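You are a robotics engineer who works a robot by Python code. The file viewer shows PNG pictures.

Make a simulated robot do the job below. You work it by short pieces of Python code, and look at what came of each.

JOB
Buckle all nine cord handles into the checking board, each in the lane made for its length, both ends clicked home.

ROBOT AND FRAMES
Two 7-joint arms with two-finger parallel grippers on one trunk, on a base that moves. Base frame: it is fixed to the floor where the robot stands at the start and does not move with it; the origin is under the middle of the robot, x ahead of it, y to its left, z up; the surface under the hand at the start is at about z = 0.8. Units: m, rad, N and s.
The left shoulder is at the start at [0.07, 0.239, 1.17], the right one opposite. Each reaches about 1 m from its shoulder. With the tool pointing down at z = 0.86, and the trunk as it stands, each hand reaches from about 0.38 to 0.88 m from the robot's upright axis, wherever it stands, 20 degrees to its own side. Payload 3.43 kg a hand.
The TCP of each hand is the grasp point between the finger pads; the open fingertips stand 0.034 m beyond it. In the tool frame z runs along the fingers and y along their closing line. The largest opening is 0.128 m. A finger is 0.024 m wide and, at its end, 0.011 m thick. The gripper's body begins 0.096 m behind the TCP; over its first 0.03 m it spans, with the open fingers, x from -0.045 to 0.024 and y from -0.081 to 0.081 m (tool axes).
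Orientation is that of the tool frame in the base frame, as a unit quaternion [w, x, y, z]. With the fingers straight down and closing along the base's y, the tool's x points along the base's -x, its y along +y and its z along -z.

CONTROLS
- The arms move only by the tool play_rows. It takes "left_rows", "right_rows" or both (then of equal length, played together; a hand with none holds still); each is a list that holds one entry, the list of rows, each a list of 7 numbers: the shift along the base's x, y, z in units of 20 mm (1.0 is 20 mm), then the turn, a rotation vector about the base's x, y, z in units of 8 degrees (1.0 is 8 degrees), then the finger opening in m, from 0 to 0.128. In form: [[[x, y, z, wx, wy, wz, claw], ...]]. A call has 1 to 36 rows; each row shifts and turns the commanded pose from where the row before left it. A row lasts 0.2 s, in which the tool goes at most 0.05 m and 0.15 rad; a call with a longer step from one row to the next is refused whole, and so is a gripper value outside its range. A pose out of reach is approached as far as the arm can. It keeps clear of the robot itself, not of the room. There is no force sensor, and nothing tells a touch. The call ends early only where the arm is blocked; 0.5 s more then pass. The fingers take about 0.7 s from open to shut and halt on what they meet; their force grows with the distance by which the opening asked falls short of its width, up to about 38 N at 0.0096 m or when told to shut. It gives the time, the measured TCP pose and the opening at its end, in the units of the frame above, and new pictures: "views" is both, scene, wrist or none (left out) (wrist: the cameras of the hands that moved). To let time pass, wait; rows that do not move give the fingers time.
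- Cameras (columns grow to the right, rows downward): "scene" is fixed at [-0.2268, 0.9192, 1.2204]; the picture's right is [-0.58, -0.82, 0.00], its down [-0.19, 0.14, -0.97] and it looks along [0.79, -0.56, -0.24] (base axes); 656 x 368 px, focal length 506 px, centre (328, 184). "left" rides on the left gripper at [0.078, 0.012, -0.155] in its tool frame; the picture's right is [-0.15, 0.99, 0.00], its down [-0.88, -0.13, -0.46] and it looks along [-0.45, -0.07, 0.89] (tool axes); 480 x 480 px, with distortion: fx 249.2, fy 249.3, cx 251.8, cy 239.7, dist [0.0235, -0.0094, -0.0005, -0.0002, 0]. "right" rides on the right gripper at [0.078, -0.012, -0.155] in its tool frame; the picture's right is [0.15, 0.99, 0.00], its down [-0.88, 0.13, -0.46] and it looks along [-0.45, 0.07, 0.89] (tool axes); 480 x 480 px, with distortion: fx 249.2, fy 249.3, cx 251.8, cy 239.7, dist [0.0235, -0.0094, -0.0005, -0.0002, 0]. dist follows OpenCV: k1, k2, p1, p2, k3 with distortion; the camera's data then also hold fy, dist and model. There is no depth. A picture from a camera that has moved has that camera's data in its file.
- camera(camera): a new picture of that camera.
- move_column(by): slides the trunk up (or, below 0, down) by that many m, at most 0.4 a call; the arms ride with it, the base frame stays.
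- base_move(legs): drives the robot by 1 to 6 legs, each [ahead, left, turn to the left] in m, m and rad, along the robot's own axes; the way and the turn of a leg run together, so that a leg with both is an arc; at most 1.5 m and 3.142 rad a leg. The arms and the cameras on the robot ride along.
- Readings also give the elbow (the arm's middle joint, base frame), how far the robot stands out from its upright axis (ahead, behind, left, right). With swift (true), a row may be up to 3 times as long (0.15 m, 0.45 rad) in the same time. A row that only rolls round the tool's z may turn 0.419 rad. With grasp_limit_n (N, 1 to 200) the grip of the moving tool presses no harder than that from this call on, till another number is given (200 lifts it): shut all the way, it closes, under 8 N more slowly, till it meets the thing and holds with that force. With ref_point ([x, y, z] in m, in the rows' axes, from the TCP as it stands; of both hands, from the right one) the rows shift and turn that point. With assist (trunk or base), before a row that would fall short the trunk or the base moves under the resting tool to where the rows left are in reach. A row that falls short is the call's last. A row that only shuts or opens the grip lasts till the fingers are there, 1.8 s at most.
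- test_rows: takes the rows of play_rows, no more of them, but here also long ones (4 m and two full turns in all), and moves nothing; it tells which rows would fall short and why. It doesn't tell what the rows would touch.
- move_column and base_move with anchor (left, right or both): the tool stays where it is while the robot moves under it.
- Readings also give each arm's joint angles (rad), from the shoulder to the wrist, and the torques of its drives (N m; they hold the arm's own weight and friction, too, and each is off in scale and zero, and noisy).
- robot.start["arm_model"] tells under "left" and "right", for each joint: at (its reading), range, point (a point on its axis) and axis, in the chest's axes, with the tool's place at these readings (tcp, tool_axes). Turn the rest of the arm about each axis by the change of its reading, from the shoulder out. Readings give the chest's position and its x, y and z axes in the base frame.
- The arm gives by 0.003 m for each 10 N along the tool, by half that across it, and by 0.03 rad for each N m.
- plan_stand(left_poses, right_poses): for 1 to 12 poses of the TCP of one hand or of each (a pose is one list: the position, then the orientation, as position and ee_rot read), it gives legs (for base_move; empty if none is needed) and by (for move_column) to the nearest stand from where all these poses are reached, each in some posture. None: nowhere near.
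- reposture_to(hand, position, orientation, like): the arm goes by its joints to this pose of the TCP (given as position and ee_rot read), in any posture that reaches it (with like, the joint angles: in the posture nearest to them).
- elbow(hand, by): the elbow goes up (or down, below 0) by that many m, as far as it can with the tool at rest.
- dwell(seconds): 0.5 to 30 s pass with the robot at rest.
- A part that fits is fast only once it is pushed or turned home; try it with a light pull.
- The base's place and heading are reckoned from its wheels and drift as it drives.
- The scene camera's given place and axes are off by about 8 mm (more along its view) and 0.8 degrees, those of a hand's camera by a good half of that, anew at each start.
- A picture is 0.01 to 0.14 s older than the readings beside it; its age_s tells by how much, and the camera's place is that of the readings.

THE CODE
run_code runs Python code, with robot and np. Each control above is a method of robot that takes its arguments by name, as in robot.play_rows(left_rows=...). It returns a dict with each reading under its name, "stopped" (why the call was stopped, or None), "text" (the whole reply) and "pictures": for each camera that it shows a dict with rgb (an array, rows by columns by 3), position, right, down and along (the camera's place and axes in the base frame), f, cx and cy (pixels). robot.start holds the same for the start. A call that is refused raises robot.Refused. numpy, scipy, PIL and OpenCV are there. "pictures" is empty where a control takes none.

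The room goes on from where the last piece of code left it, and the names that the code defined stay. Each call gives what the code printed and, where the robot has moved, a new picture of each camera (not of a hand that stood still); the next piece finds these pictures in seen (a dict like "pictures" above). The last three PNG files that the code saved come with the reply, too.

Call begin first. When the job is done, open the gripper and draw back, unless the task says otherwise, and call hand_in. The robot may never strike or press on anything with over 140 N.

Request:
begin()

```text
The code runs in /workdir/runs/start0.
time_s: 0.0
left_position: [0.6306, 0.2568, 1.0969]
left_ee_rot: [-0.001, -0.001, 1.0, 0.0]
left_opening: 0.1281
left_joint angles: [1.592, 0.677, -1.14, 1.616, 1.607, -2.012, 0.953]
left_joint torques: [27.33, -1.63, 8.89, 0.06, 0.11, -0.28, -0.19]
left_elbow: [0.4198, 0.485, 1.1913]
right_position: [0.4789, -0.2106, 1.1053]
right_ee_rot: [0.0, 0.0, 1.0, 0.0]
right_opening: 0.1279
right_joint angles: [1.592, 0.733, -1.054, 2.114, -1.265, 2.009, -1.688]
right_joint torques: [22.97, -0.86, 8.82, -2.44, -0.08, -0.02, 0.08]
right_elbow: [0.4056, -0.5087, 1.1932]
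trunk travel left (down, up): [-0.65, 0.29]
robot x, y, heading: [-0.0001, 0.0017, -0.003]
stands out: [0.687, 0.299, 0.57, 0.587]
chest position: [0.0051, -0.0009, 1.1698]
chest axes: [[1.0, 0.0, -0.0043], [0.0, 1.0, 0.0], [0.0043, 0.0, 1.0]]
at 0 s; pictures: scene, right, left
```

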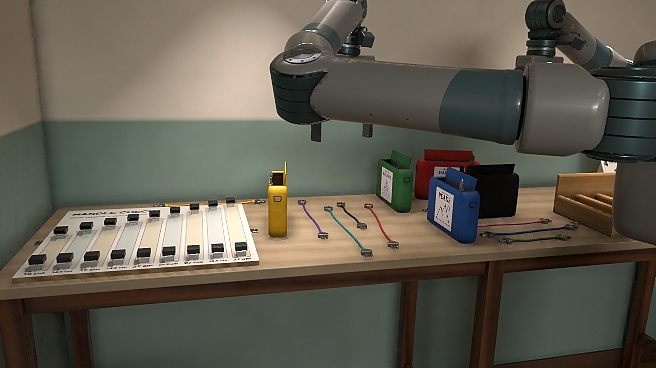

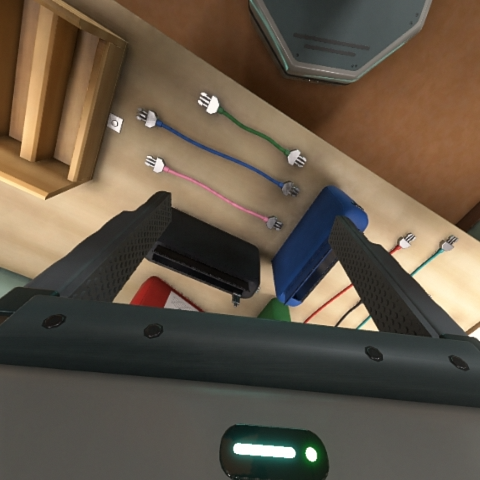

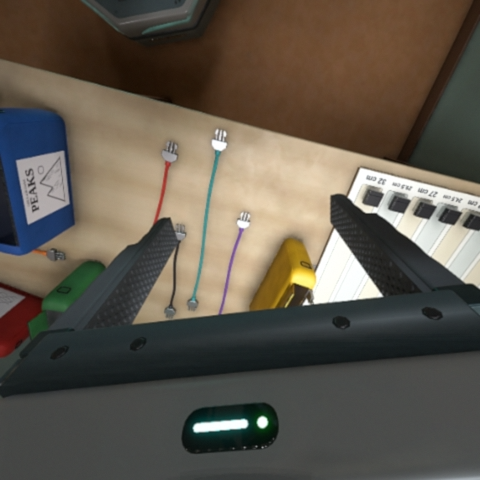

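```python
from PIL import Image
import cv2, json
print(robot.start.keys())
P=robot.start['pictures']
for k,v in P.items():
    print(k,{a:b for a,b in v.items() if a!='rgb'})
print(robot.start['arm_model'])
def save(name,img,s=1,box=None):
    if box is not None:
        img=img[box[1]:box[3],box[0]:box[2]]
    im=cv2.resize(np.ascontiguousarray(img),None,fx=s,fy=s,interpolation=cv2.INTER_CUBIC)
    Image.fromarray(im).save(name)
save('s.png',P['scene']['rgb'],3,(0,130,656,330))
save('l.png',P['left']['rgb'],2.5)
save('r.png',P['right']['rgb'],2.5)
```

```text
dict_keys(['stopped', 'text', 'time_s', 'left_position', 'left_ee_rot', 'left_opening', 'left_joint angles', 'left_joint torques', 'left_elbow', 'right_position', 'right_ee_rot', 'right_opening', 'right_joint angles', 'right_joint torques', 'right_elbow', 'trunk travel left (down, up)', 'robot x, y, heading', 'stands out', 'chest position', 'chest axes', 'pictures', 'arm_model'])
scene {'position': array([-0.2268,  0.9192,  1.2204]), 'right': array([-0.5774, -0.8165,  0.    ]), 'down': array([-0.1926,  0.1362, -0.9718]), 'along': array([ 0.7934, -0.5611, -0.2359]), 'f': 505.5, 'cx': 328.0, 'cy': 184.0, 'age_s': 0.041}
right {'position': array([ 0.4018, -0.2216,  1.2637]), 'right': array([-1.464e-01,  9.893e-01, -4.000e-04]), 'down': array([0.8813, 0.1307, 0.4542]), 'along': array([ 0.4493,  0.0661, -0.891 ]), 'f': 249.2, 'cx': 251.8, 'cy': 239.7, 'fy': 249.3, 'dist': array([ 0.0235, -0.0094, -0.0005, -0.0002,  0.    ]), 'model': 'radial', 'age_s': 0.048}
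left {'position': array([0.5527, 0.2667, 1.2515]), 'right': array([ 1.450e-01,  9.894e-01, -1.000e-04]), 'down': array([ 0.8814, -0.1292,  0.4542]), 'along': array([ 0.4494, -0.0659, -0.8909]), 'f': 249.2, 'cx': 251.8, 'cy': 239.7, 'fy': 249.3, 'dist': array([ 0.0235, -0.0094, -0.0005, -0.0002,  0.    ]), 'model': 'radial', 'age_s': 0.025}
{'left': {'at': [1.59261, 0.67666, -1.14022, 1.61617, 1.60797, -2.01202, 0.95208], 'range': [[-1.15192, 2.96706], [-0.40143, 2.56563], [-2.56563, 2.56563], [0.03491, 2.51327], [-2.86234, 2.86234], [-2.00713, 2.00713], [-3.00197, 3.00197]], 'point': [[0.065, 0.1632, 0.0007], [0.065, 0.2394, 0.0007], [0.1651, 0.3199, 0.0033], [0.4171, 0.4845, 0.0235], [0.4996, 0.4246, 0.0712], [0.619, 0.2561, 0.1698], [0.6194, 0.2561, 0.1148]], 'axis': [[0.0, -1.0, 0.0], [-0.026, 0.0, 0.9997], [-0.7795, -0.6261, -0.0203], [0.285, -0.3255, -0.9016], [-0.5219, 0.7362, -0.4307], [-0.814, -0.5808, -0.0064], [-0.0076, -0.0004, 1.0]], 'slides': [False, False, False, False, False, False, False], 'tcp': [0.6208, 0.2561, -0.0662], 'tool_axes': [[-1.0, -0.0011, -0.0076], [-0.0011, 1.0, 0.0004], [0.0076, 0.0004, -1.0]]}, 'right': {'at': [1.59244, 0.73234, -1.05488, 2.11377, -1.26571, 2.00922, -1.68791], 'range': [[-1.15192, 2.96706], [-0.40143, 2.56563], [-2.56563, 2.56563], [0.03491, 2.51327], [-2.86234, 2.86234], [-2.00713, 2.00713], [-3.00197, 3.00197]], 'point': [[0.065, -0.1633, 0.0006], [0.065, -0.2395, 0.0006], [0.1605, -0.3254, 0.0031], [0.402, -0.5048, 0.0255], [0.4434, -0.4157, 0.0804], [0.467, -0.2099, 0.1777], [0.4674, -0.2099, 0.1227]], 'axis': [[0.0, -1.0, 0.0], [0.0259, 0.0, -0.9997], [0.7434, -0.6686, 0.0192], [-0.3522, -0.3668, 0.861], [0.1028, 0.8993, 0.4252], [-0.9931, 0.117, -0.0074], [0.0075, -0.0001, -1.0]], 'slides': [False, False, False, False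, False, False, False], 'tcp': [0.4687, -0.2099, -0.0583], 'tool_axes': [[-1.0, 0.0003, -0.0075], [0.0003, 1.0, -0.0001], [0.0075, -0.0001, -1.0]]}}
at 0 s; pictures: s.png, l.png, r.png
```

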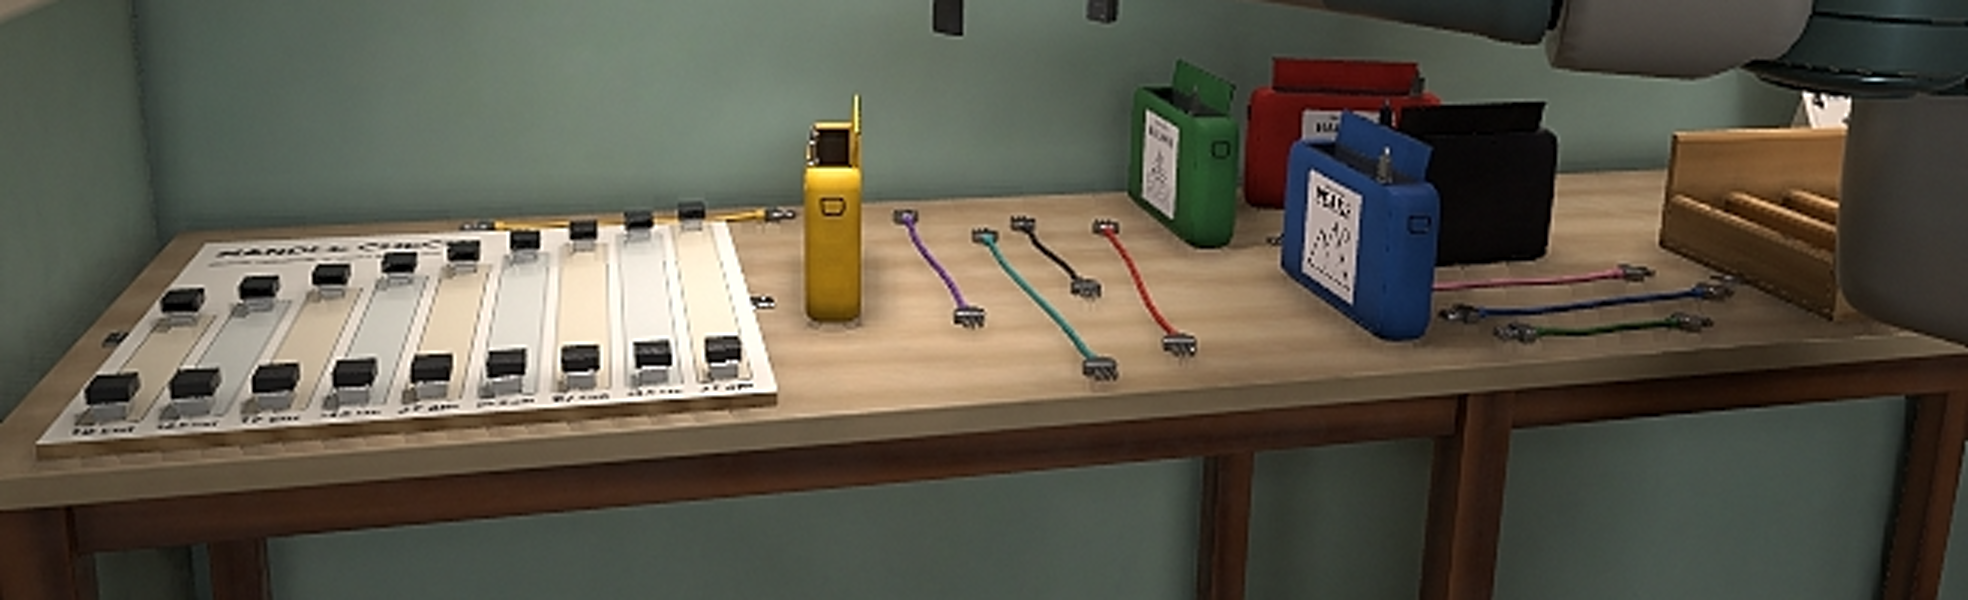

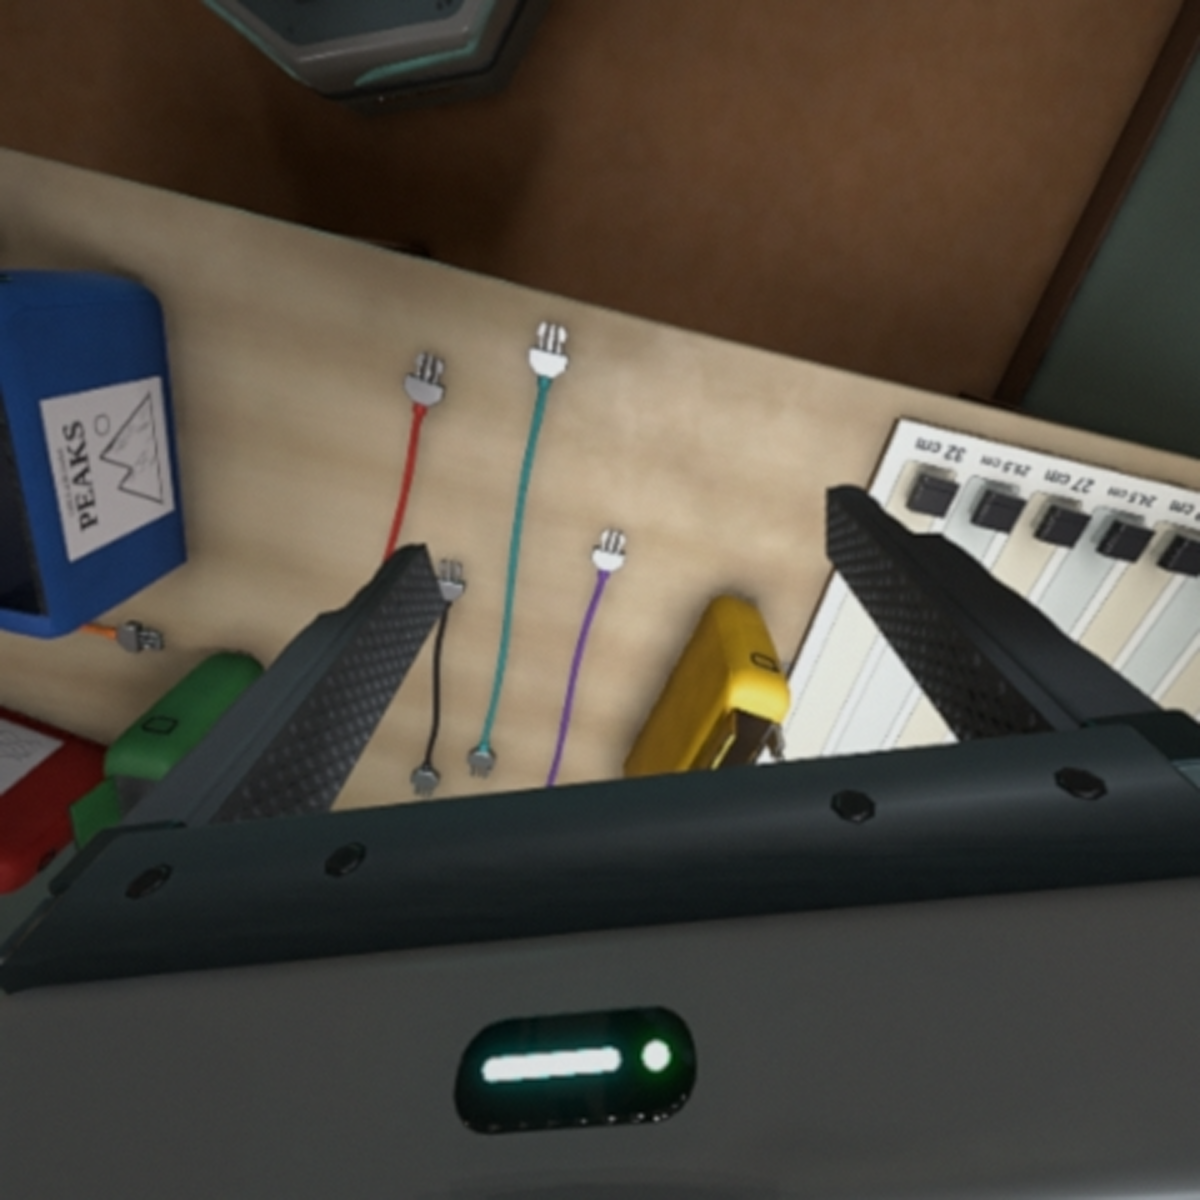

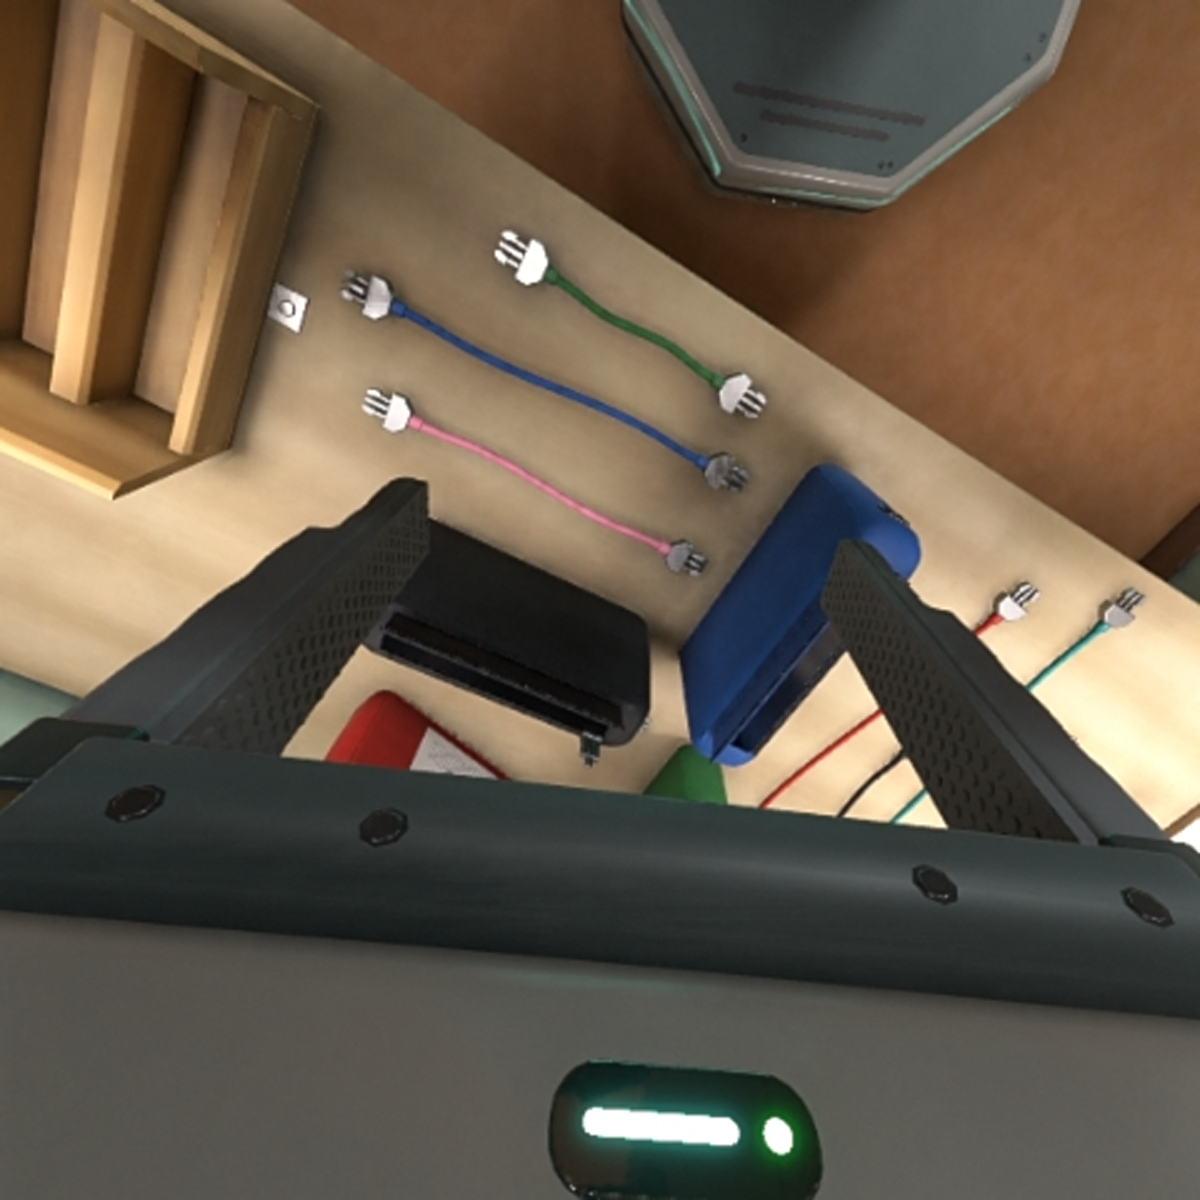

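```python
import time
from scipy.spatial.transform import Rotation as Rot
np.set_printoptions(precision=4,suppress=True,linewidth=160)
def proj(c,X):
    X=np.asarray(X,float); d=X-c['position']
    x=d@c['right']; y=d@c['down']; z=d@c['along']
    z=np.where(z<1e-3,1e-3,z)
    x=x/z;y=y/z
    if 'dist' in c:
        k1,k2,p1,p2,k3=c['dist']; r2=np.minimum(x*x+y*y,4)
        g=1+k1*r2+k2*r2*r2
        x,y=x*g+2*p1*x*y+p2*(r2+2*x*x), y*g+p1*(r2+2*y*y)+2*p2*x*y
    return np.stack([c['cx']+c['f']*x,c['cy']+c.get('fy',c['f'])*y],-1)
def ray(c,u,v):
    if 'dist' in c:
        K=np.array([[c['f'],0,c['cx']],[0,c['fy'],c['cy']],[0,0,1]])
        x,y=cv2.undistortPoints(np.array([[[u,v]]],float),K,np.array(c['dist']))[0,0]
    else: x,y=(u-c['cx'])/c['f'],(v-c['cy'])/c['f']
    d=x*c['right']+y*c['down']+c['along']
    return d/np.linalg.norm(d)
def unproj(c,u,v,z=0.8):
    d=ray(c,u,v); t=(z-c['position'][2])/d[2]
    return c['position']+t*d
def tri(obs):
    A=np.zeros((3,3));b=np.zeros(3)
    for c,u,v in obs:
        d=ray(c,u,v);M=np.eye(3)-np.outer(d,d);A+=M;b+=M@c['position']
    X=np.linalg.solve(A,b)
    return X,[np.round(proj(c,X)-[u,v],2) for c,u,v in obs]
def ortho(c,x0,x1,y0,y1,z=0.8,res=0.001,grid=0.1):
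    # picture: up=+x, left=+y
    xs=np.arange(x1,x0,-res);ys=np.arange(y1,y0,-res)
    X=np.stack(list(np.meshgrid(xs,ys,indexing='ij'))+[np.full((len(xs),len(ys)),z)],-1)
    uv=proj(c,X).astype(np.float32)
    im=cv2.remap(c['rgb'],uv[...,0],uv[...,1],cv2.INTER_CUBIC)
    if grid:
        for gx in np.arange(np.ceil(x0/grid)*grid,x1,grid):
            r=int((x1-gx)/res); cv2.line(im,(0,r),(im.shape[1],r),(0,255,255),1); cv2.putText(im,'%.2f'%gx,(2,r-2),0,0.45,(255,255,0),1)
        for gy in np.arange(np.ceil(y0/grid)*grid,y1,grid):
            r=int((y1-gy)/res); cv2.line(im,(r,0),(r,im.shape[0]),(0,255,255),1); cv2.putText(im,'%.2f'%gy,(r+2,12),0,0.45,(255,255,0),1)
    return im
for k in P: Image.fromarray(ortho(P[k],0,1.4,-0.9,1.3,res=0.0015)).save(k[0]+'.png')
```

```text
at 0 s; pictures: s.png, r.png, l.png
```

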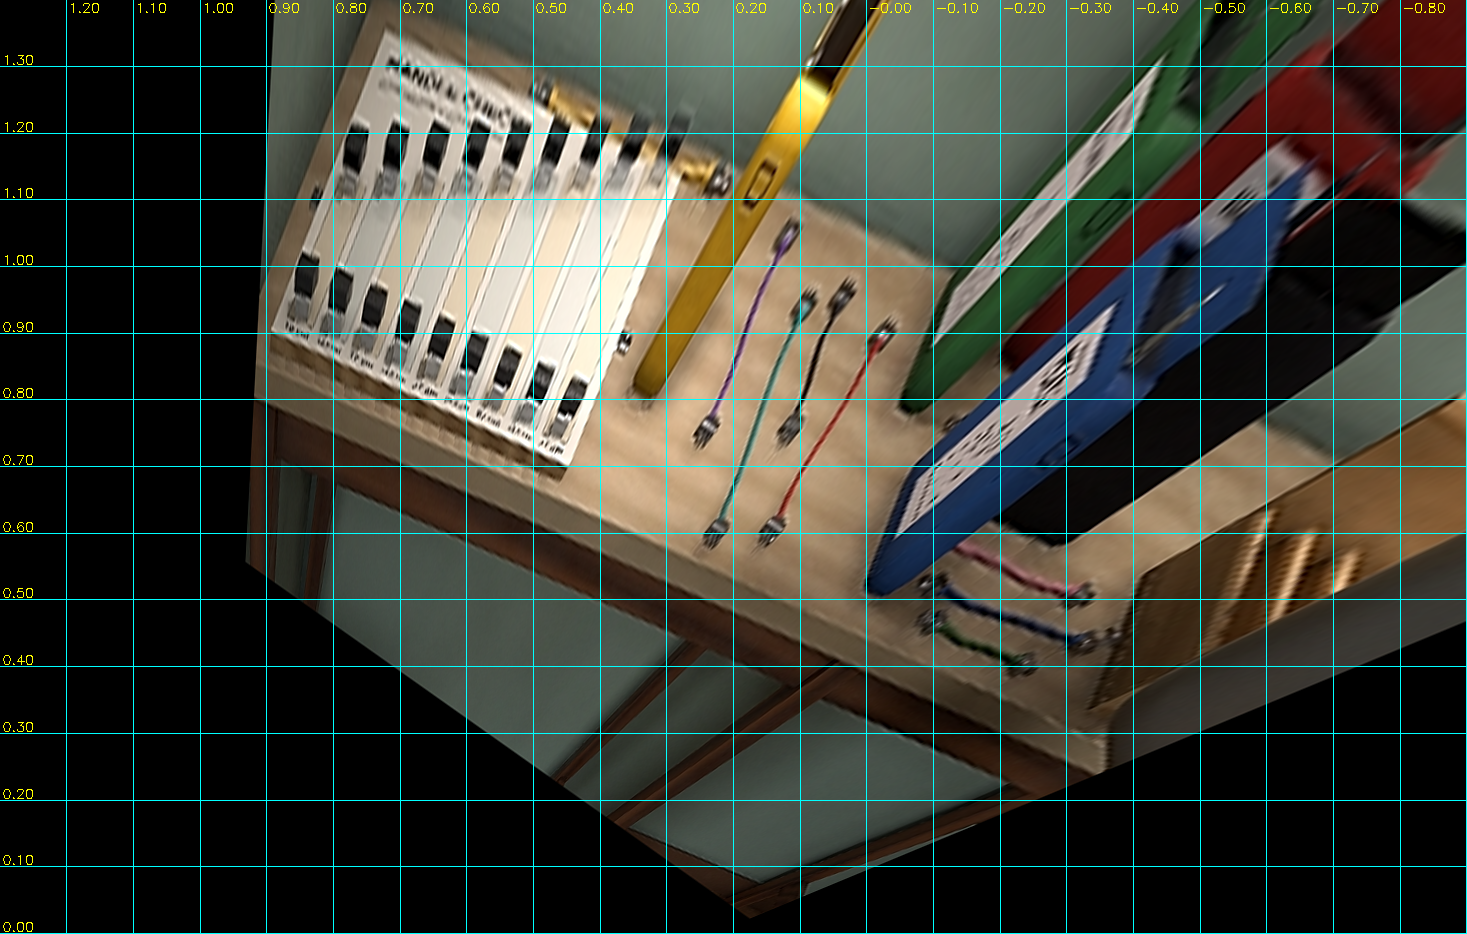

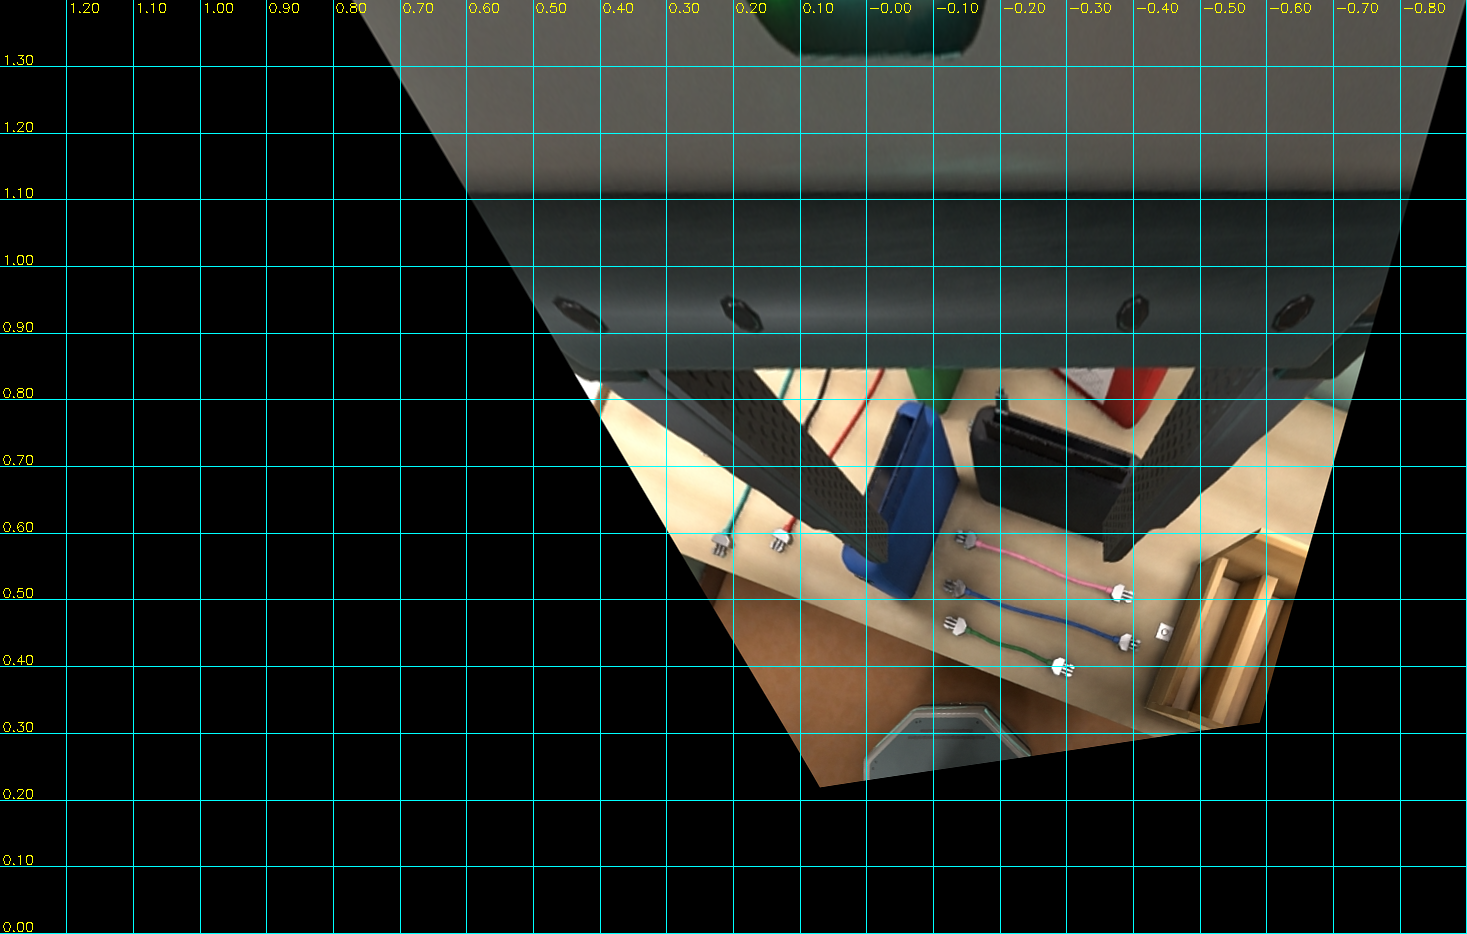

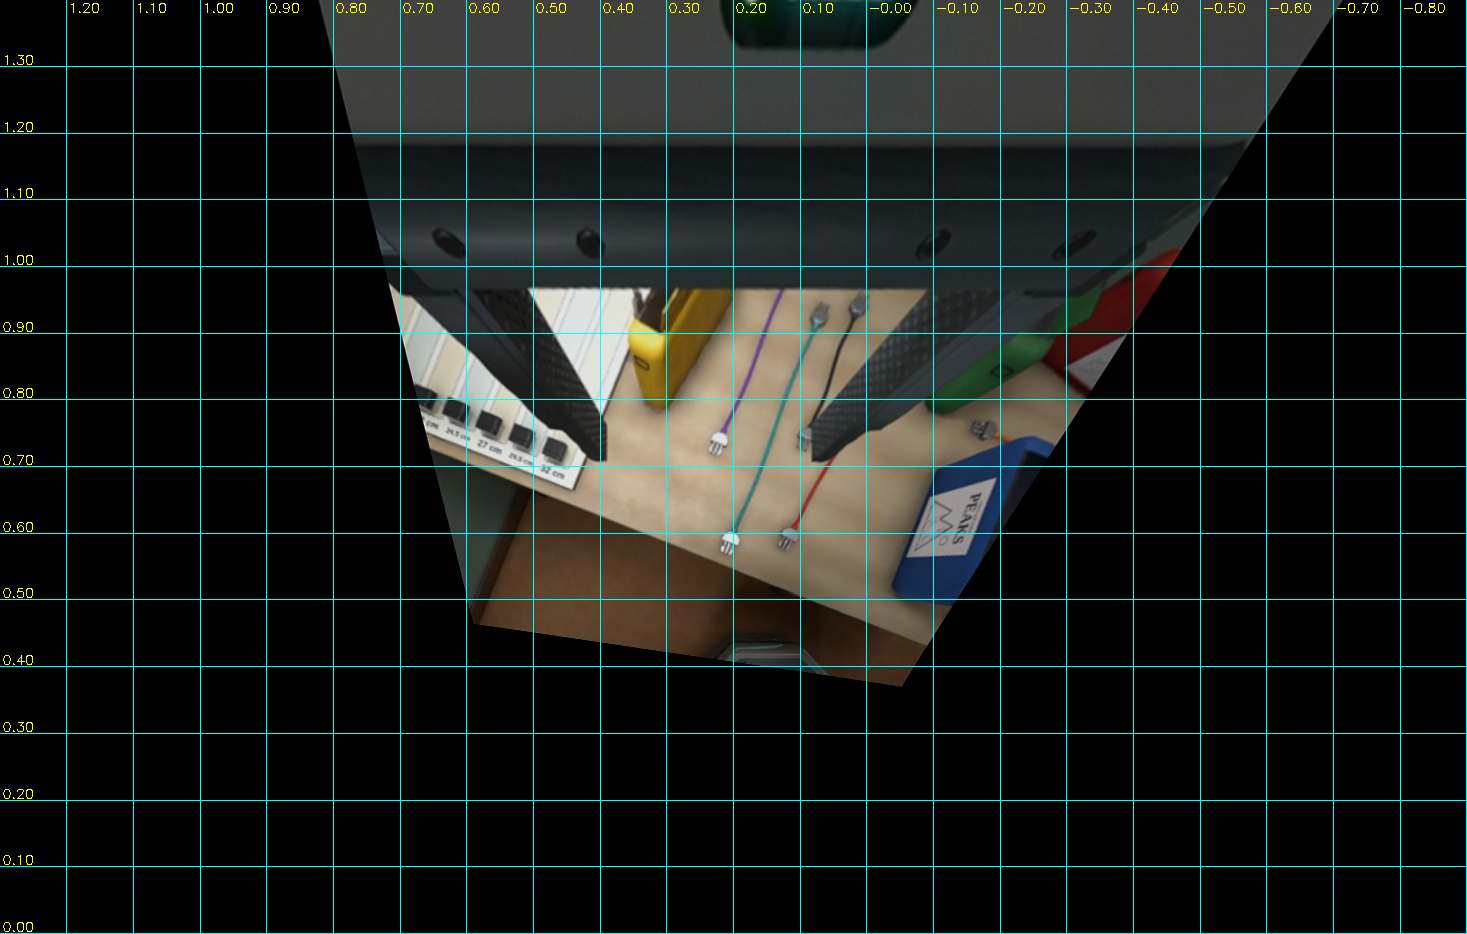

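```python
from scipy.spatial.transform import Slerp
S=dict(robot.start)
R0=np.diag([-1.,1,-1])
def q2R(q): return Rot.from_quat([q[1],q[2],q[3],q[0]]).as_matrix()
def R2q(R):
    q=Rot.from_matrix(R).as_quat(); return [q[3],q[0],q[1],q[2]]
def Rz(a): return Rot.from_euler('z',a,degrees=True).as_matrix()
def Ry(a): return Rot.from_euler('y',a,degrees=True).as_matrix()
def Rx(a): return Rot.from_euler('x',a,degrees=True).as_matrix()
def ori(yaw,pitch=0,roll=0):
    # pitch>0: fingers lean to point forward (along yaw heading)
    return Rz(yaw)@Ry(-pitch)@Rx(roll)@R0
def upd(r):
    for k,v in r.items():
        if k not in('pictures',): S[k]=v
    return r
def pose(h): return np.array(S[h+'_position']),q2R(S[h+'_ee_rot'])
GR={'left':0.128,'right':0.128}
def mkrows(p0,Ra,p1,Rb,g,step=0.03,rstep=0.12,n=None):
    dp=np.asarray(p1)-p0; rv=Rot.from_matrix(Rb@Ra.T).as_rotvec()
    if n is None: n=max(1,int(np.ceil(max(np.linalg.norm(dp)/step,np.linalg.norm(rv)/rstep))))
    return [list(map(float,list(dp/n/0.02)+list(rv/n/np.radians(8))+[g])) for _ in range(n)]
def play(h,rows,**kw):
    r=None
    for i in range(0,len(rows),36):
        r=upd(robot.play_rows(**{h+'_rows':[rows[i:i+36]]},**kw))
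        if r['stopped']: print('STOPPED',r['stopped']); break
    return r
def test(h,wps):
    p,R=pose(h);rows=[]
    for p1,R1 in wps:
        rows+=mkrows(p,R,p1,R1,GR[h],n=1);p,R=np.asarray(p1),R1
    return robot.test_rows(**{h+'_rows':[rows]})['text']
def move(h,p1,R1=None,g=None,step=0.03,rstep=0.12,**kw):
    p,R=pose(h)
    if R1 is None:R1=R
    if g is not None:GR[h]=g
    r=play(h,mkrows(p,R,p1,R1,GR[h],step,rstep),**kw)
    p2,R2=pose(h)
    e=p2-p1; er=np.degrees(Rot.from_matrix(R2@R1.T).as_rotvec())
    if np.linalg.norm(e)>0.002 or np.linalg.norm(er)>1: print('move err',e,er)
    return r
LOG=[]
def snap(h):
    r=upd(robot.camera(camera=h)); c=r['pictures'][h]
    if h!='scene':
        c['tp'],c['tR']=pose(h); c['hand']=h;c['open']=S[h+'_opening']
    c['id']=len(LOG);LOG.append(c); return c
print(test('left',[([0.60,0.18,0.95],ori(-21))]))
r=move('left',[0.60,0.18,0.95],ori(-21))
print(r['text'])
c=snap('left'); print(c.keys())
save('l.png',c['rgb'],3,(60,60,420,360))
```

```text
every row is in reach
move err [-0.0023  0.0003  0.0012] [ 0.0709 -0.2463  0.0212]
time_s: 2.6
left_position: [0.5977, 0.1803, 0.9512]
left_ee_rot: [0.002, 0.182, 0.983, 0.001]
left_opening: 0.1281
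left_joint angles: [1.562, 0.658, -1.497, 1.82, 1.573, -1.635, 0.796]
left_joint torques: [26.62, -2.46, 9.9, 0.56, 0.12, -0.41, -0.23]
left_elbow: [0.4286, 0.4759, 1.169]
right_position: [0.4787, -0.2111, 1.1054]
right_ee_rot: [0.0, 0.0, 1.0, 0.0]
right_opening: 0.1279
right_joint angles: [1.597, 0.731, -1.054, 2.11, -1.26, 2.012, -1.688]
right_joint torques: [24.06, -1.18, 8.69, -3.04, -0.15, -0.05, 0.05]
right_elbow: [0.4074, -0.506, 1.1939]
left joints allow a turn about the tool's z of: [3.665, -2.094]
trunk travel left (down, up): [-0.65, 0.29]
robot x, y, heading: [-0.0001, 0.0017, -0.003]
stands out: [0.649, 0.299, 0.547, 0.587]
chest position: [0.0055, -0.0001, 1.1672]
chest axes: [[1.0, 0.0, -0.0042], [0.0, 1.0, 0.0001], [0.0042, -0.0001, 1.0]]
dict_keys(['position', 'right', 'down', 'along', 'f', 'cx', 'cy', 'fy', 'dist', 'model', 'age_s', 'rgb', 'tp', 'tR', 'hand', 'open', 'id'])
at 3 s; pictures: scene, left, l.png
```

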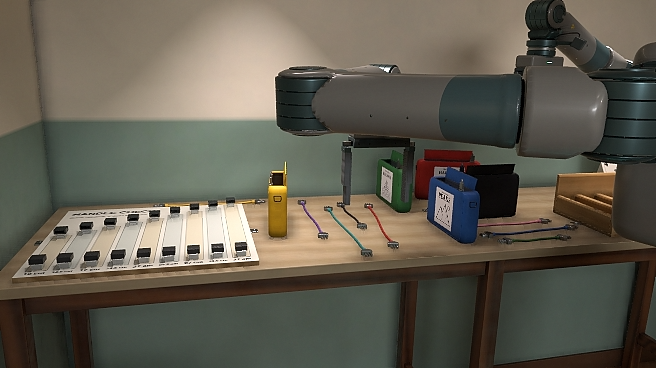

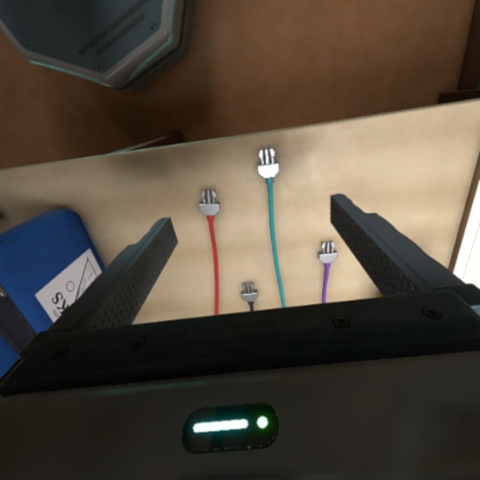

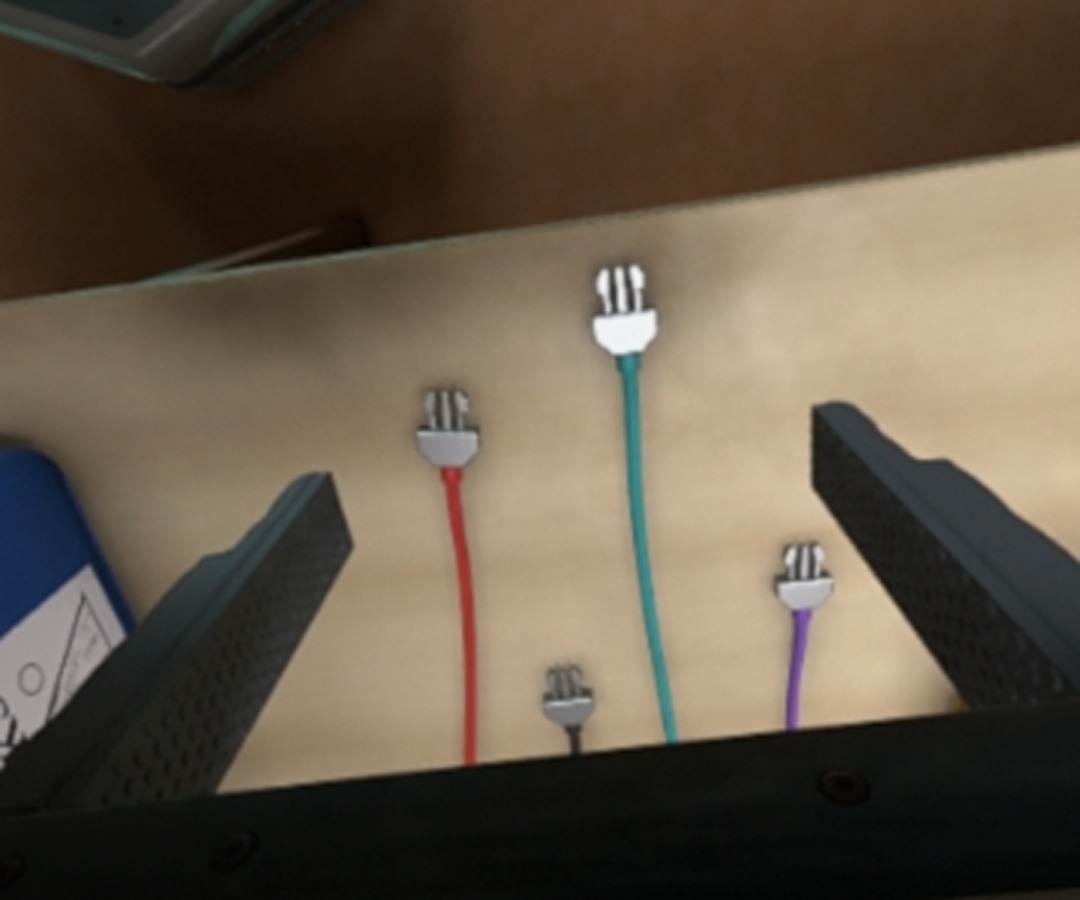

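```python
cA=c
print(unproj(cA,268,165,0.805))
r=move('left',[0.61,0.195,0.885],ori(-21))
cB=snap('left')
r=move('left',[0.53,0.225,0.885],ori(-21))
cC=snap('left')
def crop(c,X,half=40,s=10):
    u,v=proj(c,X); u=int(round(u));v=int(round(v))
    img=cv2.copyMakeBorder(c['rgb'],200,200,200,200,cv2.BORDER_CONSTANT)
    im=cv2.resize(img[v-half+200:v+half+200,u-half+200:u+half+200],None,fx=s,fy=s,interpolation=cv2.INTER_CUBIC)
    for t in range(((u-half)//10+1)*10,u+half,10):
        x=int((t-(u-half)+0.5)*s); cv2.line(im,(x,0),(x,8),(255,255,0),1); cv2.putText(im,str(t),(x-14,22),0,0.4,(255,255,0),1)
    for t in range(((v-half)//10+1)*10,v+half,10):
        y=int((t-(v-half)+0.5)*s); cv2.line(im,(0,y),(8,y),(255,255,0),1); cv2.putText(im,str(t),(10,y+4),0,0.4,(255,255,0),1)
    return im
X=unproj(cA,268,165,0.805)
Image.fromarray(np.hstack([crop(k,X,30,10) for k in (cA,cB,cC)])).save('l.png')
```

```text
[0.5876 0.2064 0.805 ]
move err [ 0.0016 -0.0012 -0.0005] [0.0209 0.1127 0.134 ]
move err [-0.0024  0.0002  0.0009] [ 0.0209  0.1127 -0.2041]
at 5 s; pictures: scene, left, l.png
```

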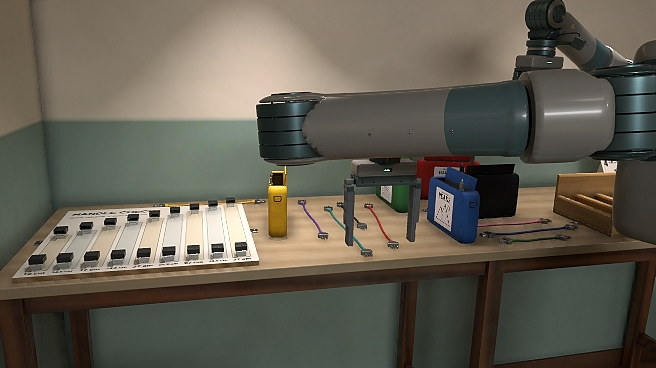

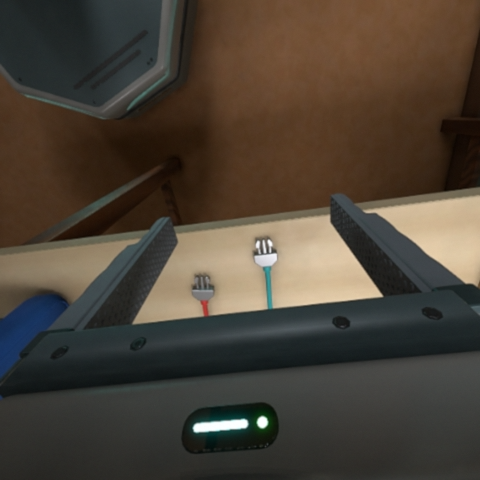

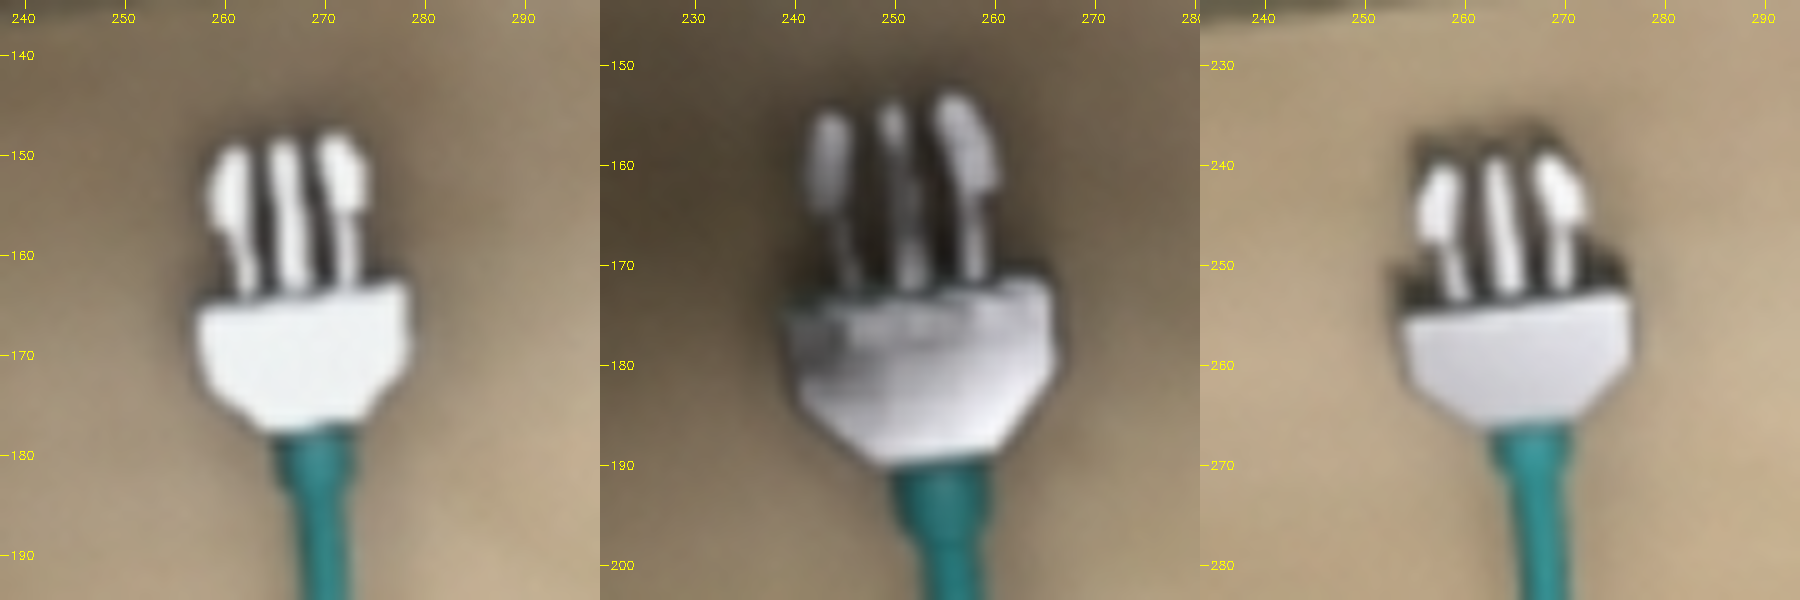

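```python
print(tri([(cA,257.3,165.2),(cB,239.0,174.0),(cC,253.7,255.3)]))
print(tri([(cA,278.3,162.6),(cB,265.5,171.2),(cC,276.4,252.7)]))
r=move('left',[0.55,0.24,1.13],ori(0))
r=move('right',[0.52,-0.2,1.15],ori(0))
r=upd(robot.base_move(legs=[[0,0,float(np.radians(-21))]]))
print(r['text'])
```

```text
(array([0.5813, 0.1966, 0.8084]), [array([ 0.87, -0.19]), array([-1.03,  0.5 ]), array([-0.06, -0.22])])
(array([0.5912, 0.2191, 0.8072]), [array([ 0.89, -0.07]), array([-0.91,  0.24]), array([-0.19, -0.13])])
move err [ 0.0018 -0.0019 -0.0006] [-0.3438 -0.1146 -0.1146]
move err [-0.0005  0.001   0.0021] [0. 0. 0.]
time_s: 11.8
left_position: [0.6012, 0.0323, 1.1287]
left_ee_rot: [0.0, 0.177, 0.984, -0.002]
left_opening: 0.1281
left_joint angles: [1.93, 0.784, -1.518, 1.854, 1.904, -1.78, 1.114]
left_joint torques: [21.99, -5.83, 9.42, -1.67, 0.05, -0.08, -0.17]
left_elbow: [0.5314, 0.354, 1.2879]
right_position: [0.4192, -0.3651, 1.1529]
right_ee_rot: [-0.001, 0.176, 0.984, 0.001]
right_opening: 0.1279
right_joint angles: [1.799, 0.698, -1.244, 1.92, -1.225, 1.943, -1.824]
right_joint torques: [25.16, -2.41, 9.02, -3.04, -0.09, 0.02, 0.18]
right_elbow: [0.2071, -0.6025, 1.2599]
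trunk travel left (down, up): [-0.65, 0.29]
robot x, y, heading: [0.002, -0.0031, -0.355]
stands out: [0.604, 0.299, 0.592, 0.568]
chest position: [0.0051, -0.0009, 1.1701]
chest axes: [[0.938, -0.3466, -0.0041], [0.3466, 0.938, -0.0008], [0.0041, -0.0007, 1.0]]
at 12 s; pictures: scene, right, left
```

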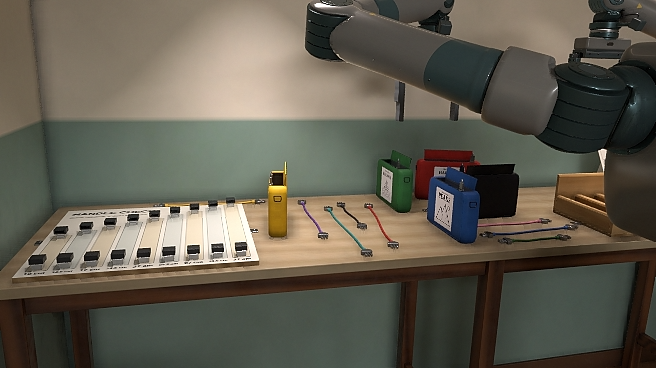

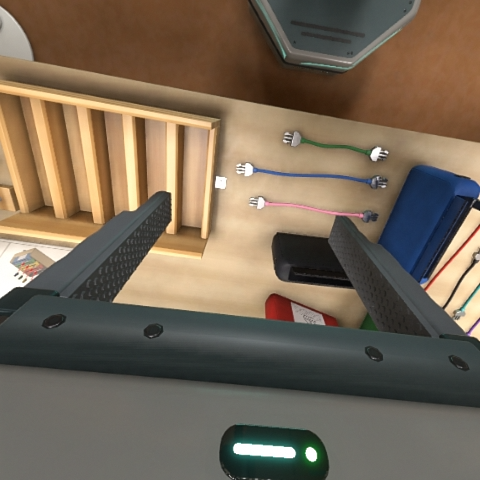

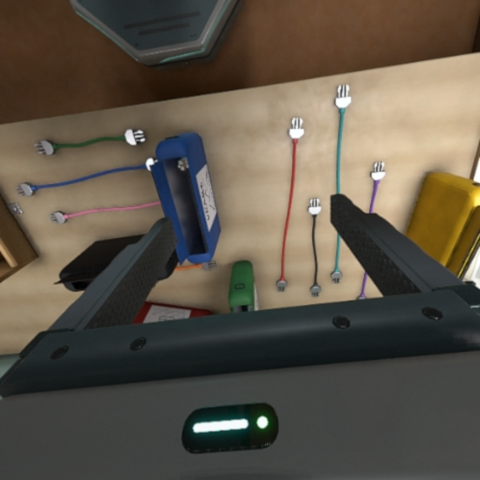

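```python
TH=-21.0
def W(u,v,z): return Rz(TH)@np.array([u,v,z],float)
def U(X): return np.asarray(X)@Rz(TH)
def O(yaw=0,pitch=0,roll=0): return ori(TH+yaw,pitch,roll)
def ortho(c,x0,x1,y0,y1,z=0.8,res=0.001,grid=0.1,lines=True):
    xs=x1-np.arange(int(round((x1-x0)/res)))*res;ys=y1-np.arange(int(round((y1-y0)/res)))*res
    X=np.stack(list(np.meshgrid(xs,ys,indexing='ij'))+[np.full((len(xs),len(ys)),z)],-1)@Rz(TH).T
    uv=proj(c,X).astype(np.float32)
    im=cv2.remap(c['rgb'],uv[...,0],uv[...,1],cv2.INTER_CUBIC)
    if grid:
        f='%.2f' if grid>=0.01 else '%.3f'
        for gx in np.arange(np.ceil(x0/grid)*grid,x1,grid):
            r=int(round((x1-gx)/res)); cv2.line(im,(0,r),(im.shape[1] if lines else 10,r),(0,255,255),1); cv2.putText(im,f%gx,(2,r-2),0,0.42,(255,255,0),1)
        for gy in np.arange(np.ceil(y0/grid)*grid,y1,grid):
            r=int(round((y1-gy)/res)); cv2.line(im,(r,0),(r,im.shape[0] if lines else 10),(0,255,255),1); cv2.putText(im,f%gy,(r+2,12),0,0.42,(255,255,0),1)
    return im
def sv(n,im): Image.fromarray(im).save(n+'.png')
cL1=snap('left');cR1=snap('right')
print(test('right',[(W(0.80,-0.10,1.15),O(0))]))
r=move('right',W(0.80,-0.10,1.15),O(0))
cR2=snap('right')
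print(r['text'])
sv('a',ortho(cR2,0.4,1.1,-0.5,0.5,0.805,0.0008))
sv('b',ortho(cL1,0.4,1.1,-0.2,0.8,0.805,0.0008))
```

```text
every row is in reach
time_s: 15.2
left_position: [0.6019, 0.0329, 1.1304]
left_ee_rot: [0.0, 0.177, 0.984, -0.003]
left_opening: 0.1281
left_joint angles: [1.93, 0.784, -1.518, 1.857, 1.906, -1.78, 1.115]
left_joint torques: [23.41, -6.87, 9.33, -1.9, 0.13, -0.38, -0.19]
left_elbow: [0.5312, 0.3581, 1.2842]
right_position: [0.7125, -0.3806, 1.1502]
right_ee_rot: [-0.001, 0.18, 0.984, -0.002]
right_opening: 0.1279
right_joint angles: [1.868, -0.068, -1.573, 0.225, -1.485, 1.85, -2.827]
right_joint torques: [34.4, -0.11, 3.9, -1.79, -0.05, -0.18, 0.04]
right_elbow: [0.3854, -0.333, 1.2969]
right joints allow a turn about the tool's z of: [5.934, -0.175]
trunk travel left (down, up): [-0.65, 0.29]
robot x, y, heading: [0.002, -0.0031, -0.353]
stands out: [0.849, 0.299, 0.593, 0.302]
chest position: [0.0069, -0.0006, 1.169]
chest axes: [[0.9382, -0.3459, -0.0049], [0.3459, 0.9383, -0.0013], [0.005, -0.0004, 1.0]]
at 15 s; pictures: scene, right, a.png, b.png
```

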